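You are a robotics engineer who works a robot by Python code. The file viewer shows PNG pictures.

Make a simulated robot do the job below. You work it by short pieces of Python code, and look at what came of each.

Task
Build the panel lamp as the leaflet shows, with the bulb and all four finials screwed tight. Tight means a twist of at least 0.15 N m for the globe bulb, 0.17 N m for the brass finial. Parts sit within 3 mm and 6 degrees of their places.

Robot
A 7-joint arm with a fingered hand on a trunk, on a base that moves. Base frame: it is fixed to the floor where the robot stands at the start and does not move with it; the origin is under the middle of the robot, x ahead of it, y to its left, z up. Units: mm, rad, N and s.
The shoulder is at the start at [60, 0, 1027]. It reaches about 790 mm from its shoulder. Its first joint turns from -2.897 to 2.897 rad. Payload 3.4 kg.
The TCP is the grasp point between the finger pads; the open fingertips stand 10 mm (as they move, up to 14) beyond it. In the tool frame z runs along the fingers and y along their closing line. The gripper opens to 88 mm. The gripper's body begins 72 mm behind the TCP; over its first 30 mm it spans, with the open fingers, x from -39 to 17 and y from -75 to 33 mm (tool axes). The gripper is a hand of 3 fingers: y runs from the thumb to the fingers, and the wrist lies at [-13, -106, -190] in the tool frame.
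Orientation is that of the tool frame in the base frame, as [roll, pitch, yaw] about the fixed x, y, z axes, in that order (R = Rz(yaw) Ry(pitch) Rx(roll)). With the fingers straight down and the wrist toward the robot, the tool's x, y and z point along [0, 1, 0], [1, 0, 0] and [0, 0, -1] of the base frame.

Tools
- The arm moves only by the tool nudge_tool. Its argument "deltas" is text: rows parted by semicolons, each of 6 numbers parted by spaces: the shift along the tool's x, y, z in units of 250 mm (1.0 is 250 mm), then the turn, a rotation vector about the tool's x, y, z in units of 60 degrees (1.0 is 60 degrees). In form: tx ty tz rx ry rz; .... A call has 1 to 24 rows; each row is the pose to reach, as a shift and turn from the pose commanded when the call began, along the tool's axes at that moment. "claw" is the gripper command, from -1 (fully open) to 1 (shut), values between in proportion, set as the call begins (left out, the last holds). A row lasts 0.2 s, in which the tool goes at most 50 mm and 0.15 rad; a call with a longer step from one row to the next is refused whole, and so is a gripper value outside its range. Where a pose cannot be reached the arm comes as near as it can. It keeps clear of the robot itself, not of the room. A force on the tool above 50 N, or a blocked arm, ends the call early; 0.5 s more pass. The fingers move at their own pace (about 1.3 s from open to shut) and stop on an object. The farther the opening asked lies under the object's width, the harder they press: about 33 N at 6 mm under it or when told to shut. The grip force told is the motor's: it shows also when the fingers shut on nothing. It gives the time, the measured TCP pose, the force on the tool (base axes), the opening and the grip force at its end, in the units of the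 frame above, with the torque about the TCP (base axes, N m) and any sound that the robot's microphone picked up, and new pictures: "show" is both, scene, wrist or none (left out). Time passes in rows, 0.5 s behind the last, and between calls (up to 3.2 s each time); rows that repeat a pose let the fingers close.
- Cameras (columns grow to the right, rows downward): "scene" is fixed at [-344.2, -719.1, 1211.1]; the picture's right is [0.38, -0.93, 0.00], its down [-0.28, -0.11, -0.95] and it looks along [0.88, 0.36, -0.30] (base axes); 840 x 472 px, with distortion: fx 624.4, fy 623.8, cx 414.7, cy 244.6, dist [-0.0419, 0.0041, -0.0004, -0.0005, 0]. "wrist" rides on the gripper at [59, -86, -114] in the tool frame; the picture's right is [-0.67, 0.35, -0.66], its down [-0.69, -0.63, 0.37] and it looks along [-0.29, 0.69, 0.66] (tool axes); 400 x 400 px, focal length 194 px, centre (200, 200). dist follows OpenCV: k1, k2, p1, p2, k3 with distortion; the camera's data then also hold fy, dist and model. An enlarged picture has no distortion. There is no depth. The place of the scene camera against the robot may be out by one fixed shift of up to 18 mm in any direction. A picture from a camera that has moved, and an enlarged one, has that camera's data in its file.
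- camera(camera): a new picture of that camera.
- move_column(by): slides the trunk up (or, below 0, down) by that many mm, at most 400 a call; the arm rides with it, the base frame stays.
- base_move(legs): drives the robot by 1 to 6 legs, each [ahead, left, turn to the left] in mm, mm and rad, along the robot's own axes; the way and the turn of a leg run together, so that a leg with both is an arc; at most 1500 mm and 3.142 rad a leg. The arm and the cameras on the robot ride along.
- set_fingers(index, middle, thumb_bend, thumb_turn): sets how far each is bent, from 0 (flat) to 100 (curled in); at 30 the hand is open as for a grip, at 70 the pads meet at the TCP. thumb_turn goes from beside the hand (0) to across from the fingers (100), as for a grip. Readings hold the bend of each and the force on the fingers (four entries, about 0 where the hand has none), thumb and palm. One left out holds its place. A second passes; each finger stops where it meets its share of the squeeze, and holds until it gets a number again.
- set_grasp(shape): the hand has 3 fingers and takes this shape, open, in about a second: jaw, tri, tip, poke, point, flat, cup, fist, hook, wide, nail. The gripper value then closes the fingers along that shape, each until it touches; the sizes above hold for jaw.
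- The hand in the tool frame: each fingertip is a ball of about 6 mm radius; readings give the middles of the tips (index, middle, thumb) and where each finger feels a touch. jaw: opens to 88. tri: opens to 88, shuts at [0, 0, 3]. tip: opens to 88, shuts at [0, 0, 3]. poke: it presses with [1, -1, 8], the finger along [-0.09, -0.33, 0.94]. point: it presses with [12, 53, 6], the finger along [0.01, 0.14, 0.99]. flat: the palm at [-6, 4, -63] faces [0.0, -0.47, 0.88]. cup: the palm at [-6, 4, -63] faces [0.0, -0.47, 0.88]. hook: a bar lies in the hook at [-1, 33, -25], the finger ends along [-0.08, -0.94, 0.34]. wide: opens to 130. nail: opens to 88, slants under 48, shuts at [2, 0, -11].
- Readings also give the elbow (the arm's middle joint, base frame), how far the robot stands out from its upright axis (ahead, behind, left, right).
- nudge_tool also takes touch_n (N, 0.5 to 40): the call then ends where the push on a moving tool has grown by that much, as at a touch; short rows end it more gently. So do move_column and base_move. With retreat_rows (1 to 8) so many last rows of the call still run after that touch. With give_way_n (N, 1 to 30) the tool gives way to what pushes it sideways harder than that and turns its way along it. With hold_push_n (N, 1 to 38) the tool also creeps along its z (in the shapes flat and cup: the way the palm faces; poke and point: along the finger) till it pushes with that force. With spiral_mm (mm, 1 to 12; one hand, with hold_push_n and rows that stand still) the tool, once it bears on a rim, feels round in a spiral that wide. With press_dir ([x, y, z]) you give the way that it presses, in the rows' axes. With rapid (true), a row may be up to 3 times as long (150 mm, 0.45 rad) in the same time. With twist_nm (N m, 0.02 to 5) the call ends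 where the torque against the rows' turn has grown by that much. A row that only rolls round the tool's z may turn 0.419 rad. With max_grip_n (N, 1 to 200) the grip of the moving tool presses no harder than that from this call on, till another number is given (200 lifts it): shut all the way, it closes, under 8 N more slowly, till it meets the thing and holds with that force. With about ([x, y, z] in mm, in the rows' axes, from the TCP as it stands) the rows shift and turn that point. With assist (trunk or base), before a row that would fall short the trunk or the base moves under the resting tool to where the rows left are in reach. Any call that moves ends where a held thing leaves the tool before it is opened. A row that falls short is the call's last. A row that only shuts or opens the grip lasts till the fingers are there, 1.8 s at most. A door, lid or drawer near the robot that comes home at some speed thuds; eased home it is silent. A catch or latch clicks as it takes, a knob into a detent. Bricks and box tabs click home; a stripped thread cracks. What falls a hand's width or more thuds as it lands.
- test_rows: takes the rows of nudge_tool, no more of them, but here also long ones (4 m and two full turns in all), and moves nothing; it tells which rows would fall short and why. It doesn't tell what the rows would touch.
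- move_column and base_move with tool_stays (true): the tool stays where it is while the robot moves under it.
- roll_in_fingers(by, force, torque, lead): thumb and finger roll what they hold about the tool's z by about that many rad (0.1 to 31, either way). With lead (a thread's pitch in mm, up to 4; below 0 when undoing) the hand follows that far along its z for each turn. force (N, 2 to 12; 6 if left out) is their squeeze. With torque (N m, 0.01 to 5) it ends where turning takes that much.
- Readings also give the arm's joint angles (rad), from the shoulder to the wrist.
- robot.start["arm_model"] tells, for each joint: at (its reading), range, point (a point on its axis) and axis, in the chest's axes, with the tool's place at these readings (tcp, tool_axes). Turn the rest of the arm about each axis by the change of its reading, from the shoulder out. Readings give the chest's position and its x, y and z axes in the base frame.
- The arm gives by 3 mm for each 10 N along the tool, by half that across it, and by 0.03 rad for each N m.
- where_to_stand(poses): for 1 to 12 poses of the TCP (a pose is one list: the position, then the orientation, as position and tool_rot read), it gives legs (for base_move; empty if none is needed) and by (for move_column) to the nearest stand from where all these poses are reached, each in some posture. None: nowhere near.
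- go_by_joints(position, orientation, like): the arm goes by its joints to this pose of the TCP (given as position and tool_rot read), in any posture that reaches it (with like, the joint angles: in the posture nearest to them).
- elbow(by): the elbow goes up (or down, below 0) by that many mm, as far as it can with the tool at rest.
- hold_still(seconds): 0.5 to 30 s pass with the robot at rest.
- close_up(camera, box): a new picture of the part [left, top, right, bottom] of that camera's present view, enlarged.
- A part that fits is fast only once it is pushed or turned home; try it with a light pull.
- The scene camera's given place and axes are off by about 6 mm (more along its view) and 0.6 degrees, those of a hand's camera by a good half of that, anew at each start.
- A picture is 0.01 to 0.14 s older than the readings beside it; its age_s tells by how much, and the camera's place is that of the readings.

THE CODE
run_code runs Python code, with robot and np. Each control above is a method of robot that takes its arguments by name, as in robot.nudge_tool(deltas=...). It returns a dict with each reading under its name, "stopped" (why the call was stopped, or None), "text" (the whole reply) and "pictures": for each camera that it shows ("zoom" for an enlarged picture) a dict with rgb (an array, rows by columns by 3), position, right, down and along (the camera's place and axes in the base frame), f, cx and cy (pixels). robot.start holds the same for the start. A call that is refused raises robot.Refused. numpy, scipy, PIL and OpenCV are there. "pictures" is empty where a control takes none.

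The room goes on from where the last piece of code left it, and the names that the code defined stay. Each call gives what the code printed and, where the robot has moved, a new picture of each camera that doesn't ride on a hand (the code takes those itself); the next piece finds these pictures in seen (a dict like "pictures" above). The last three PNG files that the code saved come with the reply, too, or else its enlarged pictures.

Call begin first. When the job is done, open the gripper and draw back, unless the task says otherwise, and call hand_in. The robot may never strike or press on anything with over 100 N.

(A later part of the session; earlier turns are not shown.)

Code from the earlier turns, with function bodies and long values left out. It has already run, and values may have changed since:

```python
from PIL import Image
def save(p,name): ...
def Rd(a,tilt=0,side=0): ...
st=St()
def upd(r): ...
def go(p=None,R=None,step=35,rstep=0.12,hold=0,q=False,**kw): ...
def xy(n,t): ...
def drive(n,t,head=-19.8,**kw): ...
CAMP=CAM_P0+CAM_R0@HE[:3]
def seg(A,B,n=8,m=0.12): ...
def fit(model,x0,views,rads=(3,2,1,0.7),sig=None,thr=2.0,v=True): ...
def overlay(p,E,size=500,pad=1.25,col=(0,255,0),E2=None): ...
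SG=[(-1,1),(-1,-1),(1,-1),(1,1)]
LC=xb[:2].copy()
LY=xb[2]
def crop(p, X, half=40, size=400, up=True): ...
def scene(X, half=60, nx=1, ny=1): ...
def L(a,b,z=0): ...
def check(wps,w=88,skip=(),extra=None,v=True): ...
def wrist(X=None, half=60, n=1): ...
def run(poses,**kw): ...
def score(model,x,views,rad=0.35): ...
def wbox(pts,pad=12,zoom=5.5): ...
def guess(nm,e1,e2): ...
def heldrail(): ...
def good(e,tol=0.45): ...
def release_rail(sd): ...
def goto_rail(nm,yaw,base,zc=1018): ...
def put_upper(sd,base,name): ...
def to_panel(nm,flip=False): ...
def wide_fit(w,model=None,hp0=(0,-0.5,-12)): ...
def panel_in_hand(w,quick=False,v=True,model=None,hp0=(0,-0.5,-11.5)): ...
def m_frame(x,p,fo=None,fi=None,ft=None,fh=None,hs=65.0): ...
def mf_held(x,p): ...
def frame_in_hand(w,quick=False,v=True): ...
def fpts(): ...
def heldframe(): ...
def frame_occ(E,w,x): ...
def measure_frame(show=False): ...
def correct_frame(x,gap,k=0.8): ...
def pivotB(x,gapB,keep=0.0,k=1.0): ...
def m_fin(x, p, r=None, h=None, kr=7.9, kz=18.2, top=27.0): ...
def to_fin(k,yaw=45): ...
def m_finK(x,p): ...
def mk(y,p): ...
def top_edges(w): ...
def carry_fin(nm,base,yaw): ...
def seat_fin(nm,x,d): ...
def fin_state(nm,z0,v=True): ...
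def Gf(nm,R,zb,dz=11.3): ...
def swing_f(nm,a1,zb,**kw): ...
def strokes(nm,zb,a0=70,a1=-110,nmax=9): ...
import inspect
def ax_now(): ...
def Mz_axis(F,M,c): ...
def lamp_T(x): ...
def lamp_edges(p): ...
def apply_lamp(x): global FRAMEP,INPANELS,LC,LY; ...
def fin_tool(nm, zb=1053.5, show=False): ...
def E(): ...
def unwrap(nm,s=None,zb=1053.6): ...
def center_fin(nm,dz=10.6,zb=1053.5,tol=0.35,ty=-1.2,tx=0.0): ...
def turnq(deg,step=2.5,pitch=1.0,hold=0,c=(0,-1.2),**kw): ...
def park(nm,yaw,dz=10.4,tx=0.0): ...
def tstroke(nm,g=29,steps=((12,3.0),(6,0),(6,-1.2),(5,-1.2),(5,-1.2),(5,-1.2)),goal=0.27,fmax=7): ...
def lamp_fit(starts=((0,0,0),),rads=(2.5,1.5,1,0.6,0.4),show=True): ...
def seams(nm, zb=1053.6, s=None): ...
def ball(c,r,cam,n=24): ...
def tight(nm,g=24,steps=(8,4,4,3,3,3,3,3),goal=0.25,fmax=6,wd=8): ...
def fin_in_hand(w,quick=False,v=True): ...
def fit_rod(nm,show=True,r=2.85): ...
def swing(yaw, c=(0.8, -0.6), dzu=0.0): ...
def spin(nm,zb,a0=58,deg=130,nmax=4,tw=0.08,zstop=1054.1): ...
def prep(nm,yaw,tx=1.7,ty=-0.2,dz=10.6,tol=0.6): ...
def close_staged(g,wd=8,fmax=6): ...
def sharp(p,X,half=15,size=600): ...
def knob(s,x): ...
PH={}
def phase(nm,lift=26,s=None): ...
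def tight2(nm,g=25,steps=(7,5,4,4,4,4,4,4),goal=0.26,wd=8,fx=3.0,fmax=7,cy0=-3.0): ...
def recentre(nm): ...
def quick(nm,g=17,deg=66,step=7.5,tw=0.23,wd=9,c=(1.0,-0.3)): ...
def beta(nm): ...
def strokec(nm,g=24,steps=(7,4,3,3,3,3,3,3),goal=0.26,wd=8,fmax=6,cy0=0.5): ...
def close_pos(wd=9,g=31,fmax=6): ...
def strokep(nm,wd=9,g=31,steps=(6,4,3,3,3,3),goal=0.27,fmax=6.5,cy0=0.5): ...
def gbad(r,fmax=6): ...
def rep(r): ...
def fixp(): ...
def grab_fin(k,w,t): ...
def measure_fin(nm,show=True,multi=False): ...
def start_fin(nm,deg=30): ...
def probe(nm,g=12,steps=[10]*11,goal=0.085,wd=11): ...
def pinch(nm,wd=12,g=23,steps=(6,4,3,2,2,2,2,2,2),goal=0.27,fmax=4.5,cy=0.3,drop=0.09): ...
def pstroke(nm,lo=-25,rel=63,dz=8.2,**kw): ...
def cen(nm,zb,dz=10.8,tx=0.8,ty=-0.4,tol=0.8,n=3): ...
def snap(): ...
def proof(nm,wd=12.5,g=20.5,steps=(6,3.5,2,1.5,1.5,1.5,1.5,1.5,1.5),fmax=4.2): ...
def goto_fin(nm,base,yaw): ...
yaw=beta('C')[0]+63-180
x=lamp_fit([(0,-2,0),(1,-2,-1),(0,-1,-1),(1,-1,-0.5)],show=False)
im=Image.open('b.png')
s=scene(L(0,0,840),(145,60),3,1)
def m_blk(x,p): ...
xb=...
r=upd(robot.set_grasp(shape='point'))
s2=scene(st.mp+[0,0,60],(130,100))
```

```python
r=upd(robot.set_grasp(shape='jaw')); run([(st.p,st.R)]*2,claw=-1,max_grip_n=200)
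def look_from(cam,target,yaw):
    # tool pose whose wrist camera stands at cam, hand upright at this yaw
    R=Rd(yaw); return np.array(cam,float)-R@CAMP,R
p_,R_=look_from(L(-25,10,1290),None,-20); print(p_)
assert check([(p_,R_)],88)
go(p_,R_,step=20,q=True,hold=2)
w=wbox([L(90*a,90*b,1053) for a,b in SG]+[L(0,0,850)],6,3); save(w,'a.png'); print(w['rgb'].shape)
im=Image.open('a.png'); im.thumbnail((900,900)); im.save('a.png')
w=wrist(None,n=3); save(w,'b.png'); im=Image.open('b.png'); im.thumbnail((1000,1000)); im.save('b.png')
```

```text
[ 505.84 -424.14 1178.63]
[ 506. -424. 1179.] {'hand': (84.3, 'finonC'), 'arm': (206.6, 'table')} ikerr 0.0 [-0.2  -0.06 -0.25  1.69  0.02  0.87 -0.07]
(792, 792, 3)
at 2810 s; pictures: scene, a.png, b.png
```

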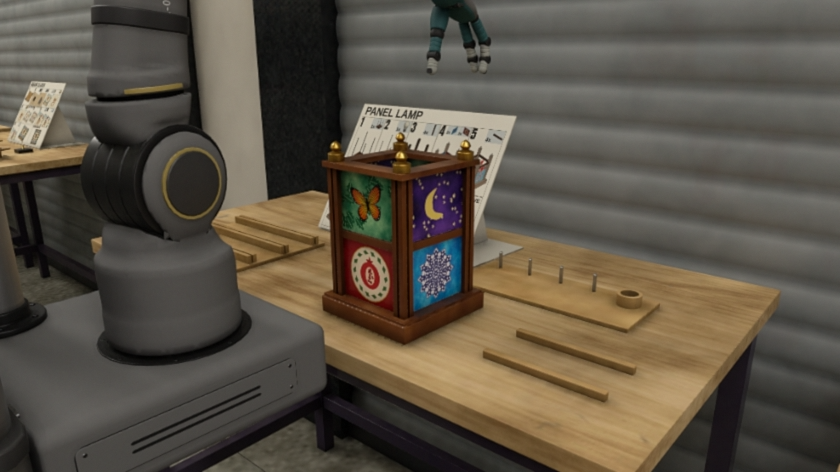

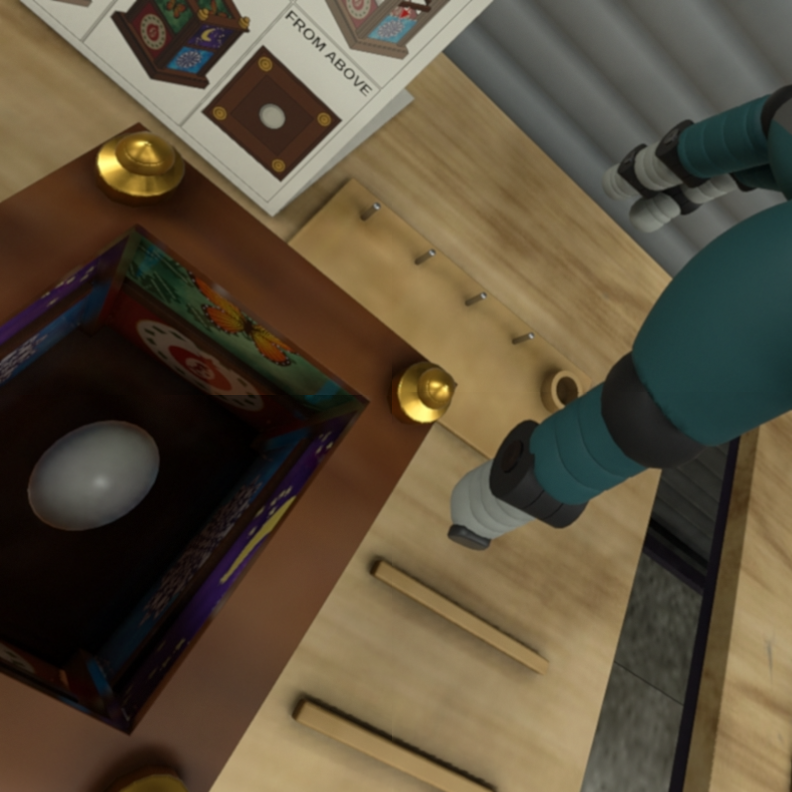

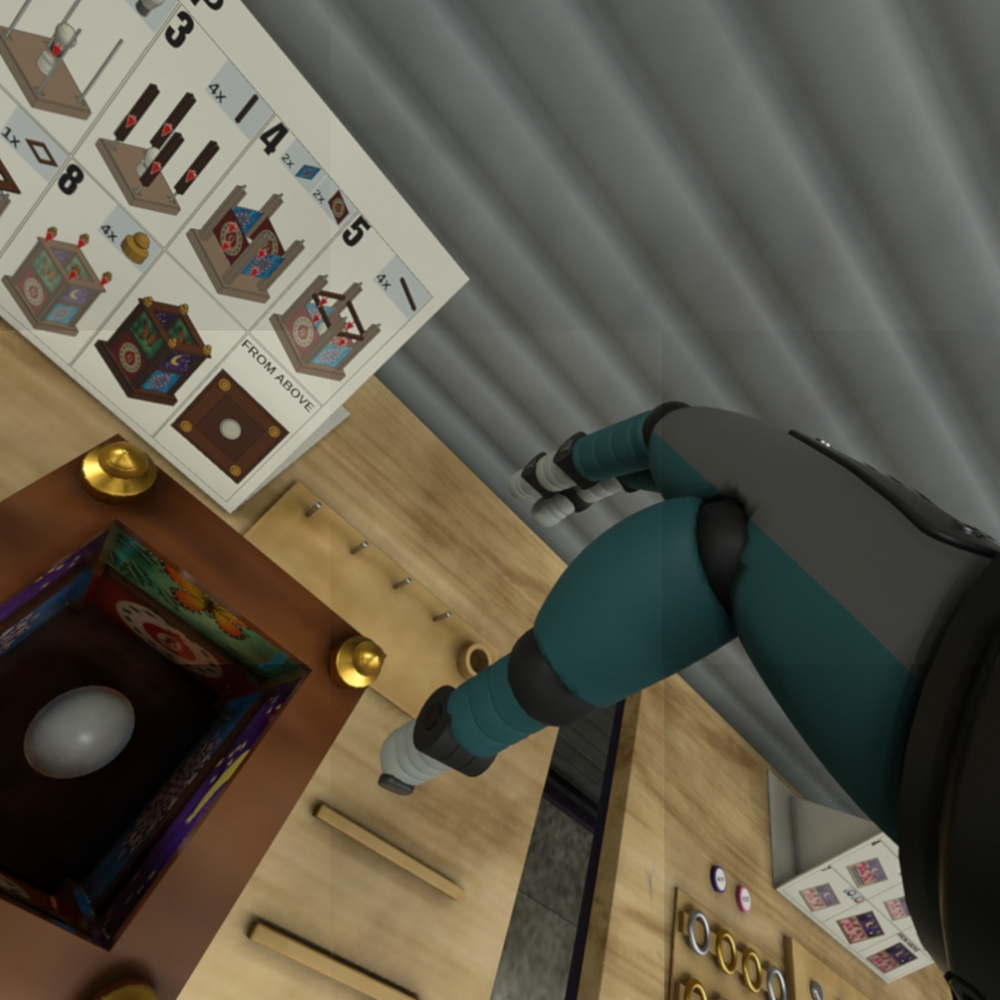

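```python
go(np.r_[st.p[:2],1180],Rd(-20),step=20,q=True); drive(40,-20)
p_,R_=look_from(L(-60,270,1170),None,-75); print(p_)
ok=check([(np.r_[p_[:2],1180],R_),(p_,R_)],88)
if ok:
    go(np.r_[p_[:2],1180],R_,step=25,q=True); go(p_,R_,step=20,q=True,hold=2)
    w=wbox([L(90*a,90*b,z) for a,b in SG for z in (822,1085)],6,4); c=crop(w,L(0,0,950),170,800); save(c,'b.png')
    go(np.r_[st.p[:2],1180],step=25,q=True)
pb=np.r_[xy(420,-20)[:2],1180]; assert check([(pb,Rd(-20))],88)
go(pb,Rd(-20),step=25,q=True); drive(-80,0)
r=upd(robot.hold_still(seconds=2)); print(r['mean force'],r['grip_width'],r.get('sound'))
now=robot.camera(camera='scene')['pictures']['scene']['rgb']; old=robot.start['pictures']['scene']['rgb']
Image.fromarray(np.vstack([old,now])).save('a.png')
```

```text
t 2814.9 p [494.8, -209.4, 1179.7] yaw -20.2 z [-0.001, 0.001, -1.0] F [-0.6, -1.1, 1.2] M [-0.04, 0.04, 0.0] w 80.9 g 0.0 stop None
base [ 42.73 -18.31] -19.98064783076725 1089.7 [34.4, -28.6, -0.349]
[ 472.3  -180.27 1058.63]
[ 472. -180. 1180.] {'hand': (106.0, 'finonA'), 'arm': (207.0, 'table')} ikerr 0.0 [-0.24 -0.01  0.03  1.63 -0.62  1.33  1.32]
[ 472. -180. 1059.] {'hand': (32.9, 'frame'), 'arm': (201.9, 'finonA')} ikerr 0.0 [-0.24  0.05  0.03  1.96 -0.73  1.02  1.58]
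[ 388. -161. 1180.] {'hand': (105.6, 'finonA'), 'arm': (206.9, 'table')} ikerr 0.0 [-0.42 -0.56 -0.31  2.08 -0.27  0.96  0.19]
t 2827.3 p [281.7, -104.8, 1179.4] yaw -20.0 z [0.002, 0.0, -1.0] F [0.3, -0.3, -0.7] M [-0.01, -0.03, -0.02] w 80.9 g 0.0 stop None
base [-78.57   1.26] -20.053096609772815 1090.9 [-68.5, 25.1, -0.351]
[-0.02, -0.05, -0.12] 80.9 None
at 2830 s; pictures: scene, b.png, a.png
```

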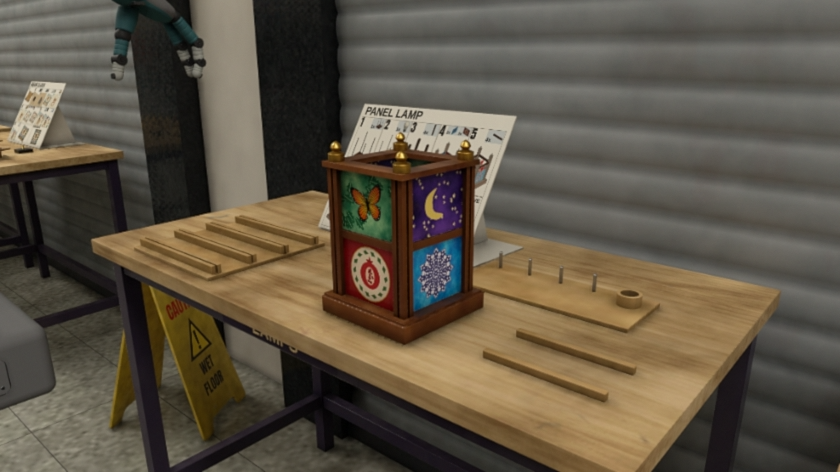

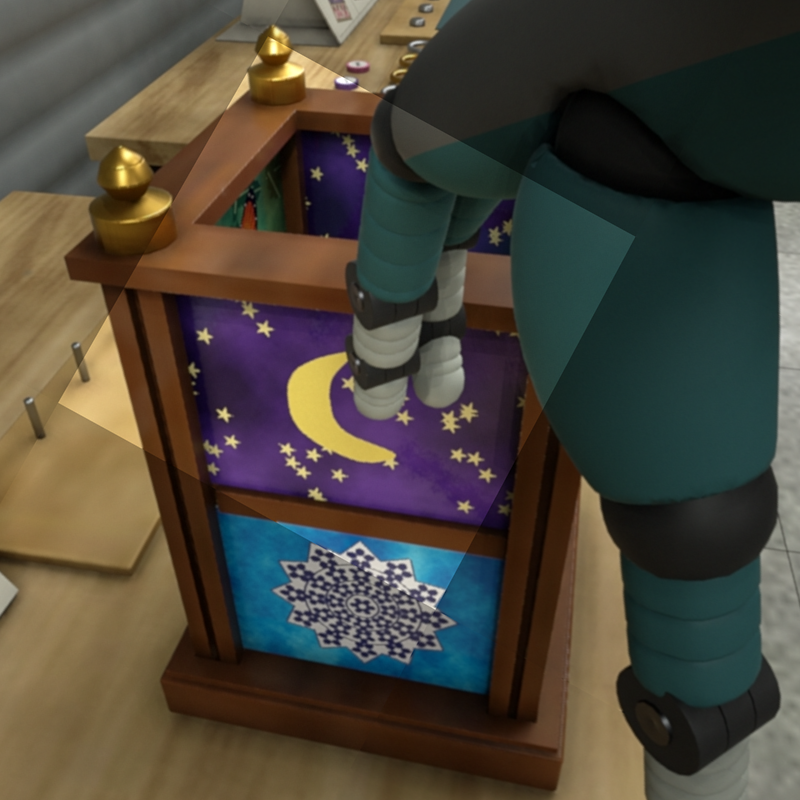

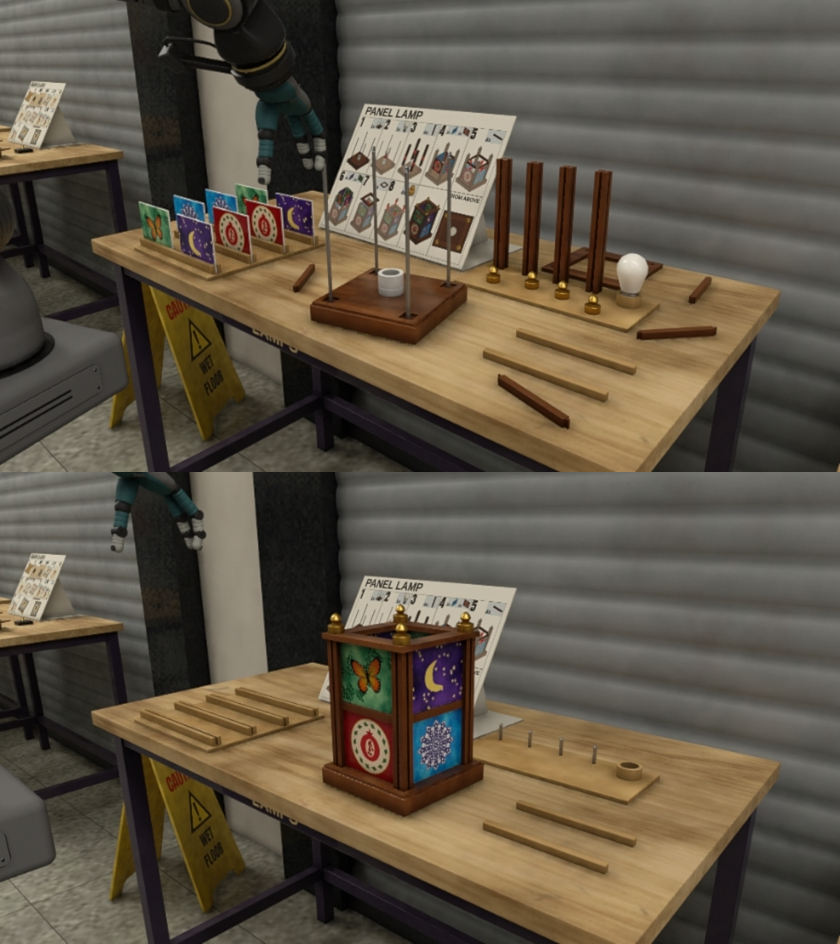

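```python
x=lamp_fit([(0,0,0)],show=False); UW=[]
for nm in 'ABCD': phase(nm,0)
s=scene(L(0,0,955),(150,145),3,3); save(s,'a.png'); im=Image.open('a.png'); im.thumbnail((900,900)); im.save('a.png')
```

```text
[0.08 0.05 0.01] score 0.75 med 0.09
A corners 18.0 knob 17.5 [  -0.06    0.08 1053.6 ] turned cw by -0.2 (misfit 0.5), 59.8 (misfit 5.5)
B corners 7.1 knob 6.8 [  -0.03    0.07 1053.66] turned cw by -0.2 (misfit 0.2), 59.8 (misfit 5.8)
C corners 16.7 knob 3.7 [  -0.15    0.47 1053.66] turned cw by 0.0 (misfit 0.0), -30.0 (misfit 6.0)
D corners 17.4 knob 10.1 [   0.12   -0.25 1053.64] turned cw by -0.3 (misfit 0.5), 59.7 (misfit 5.5)
at 2836 s; pictures: a.png
```

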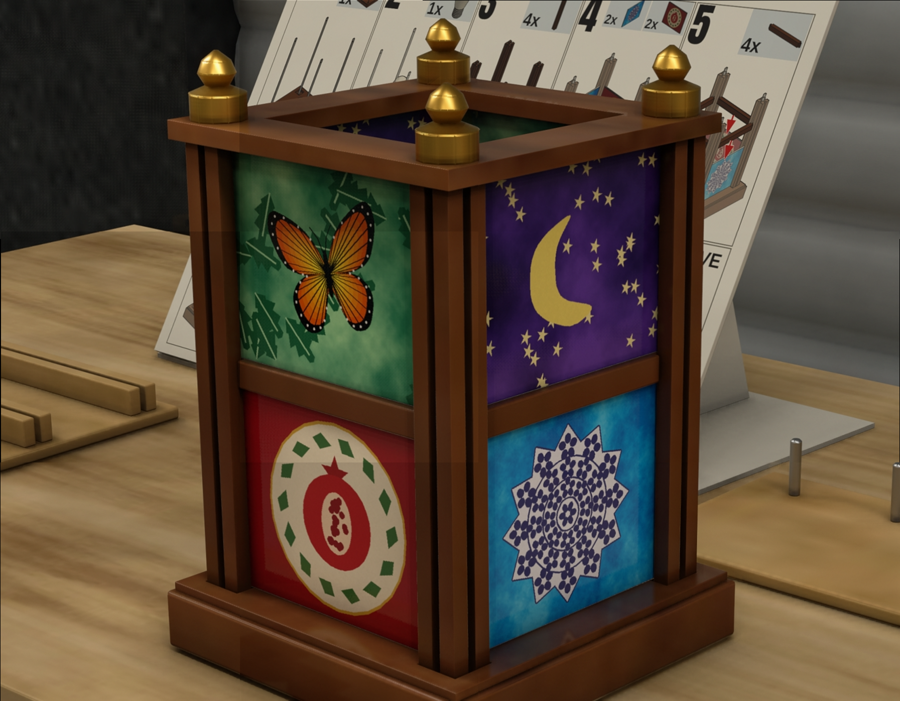

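Request:
hand_in()

```text
Handed in.
```

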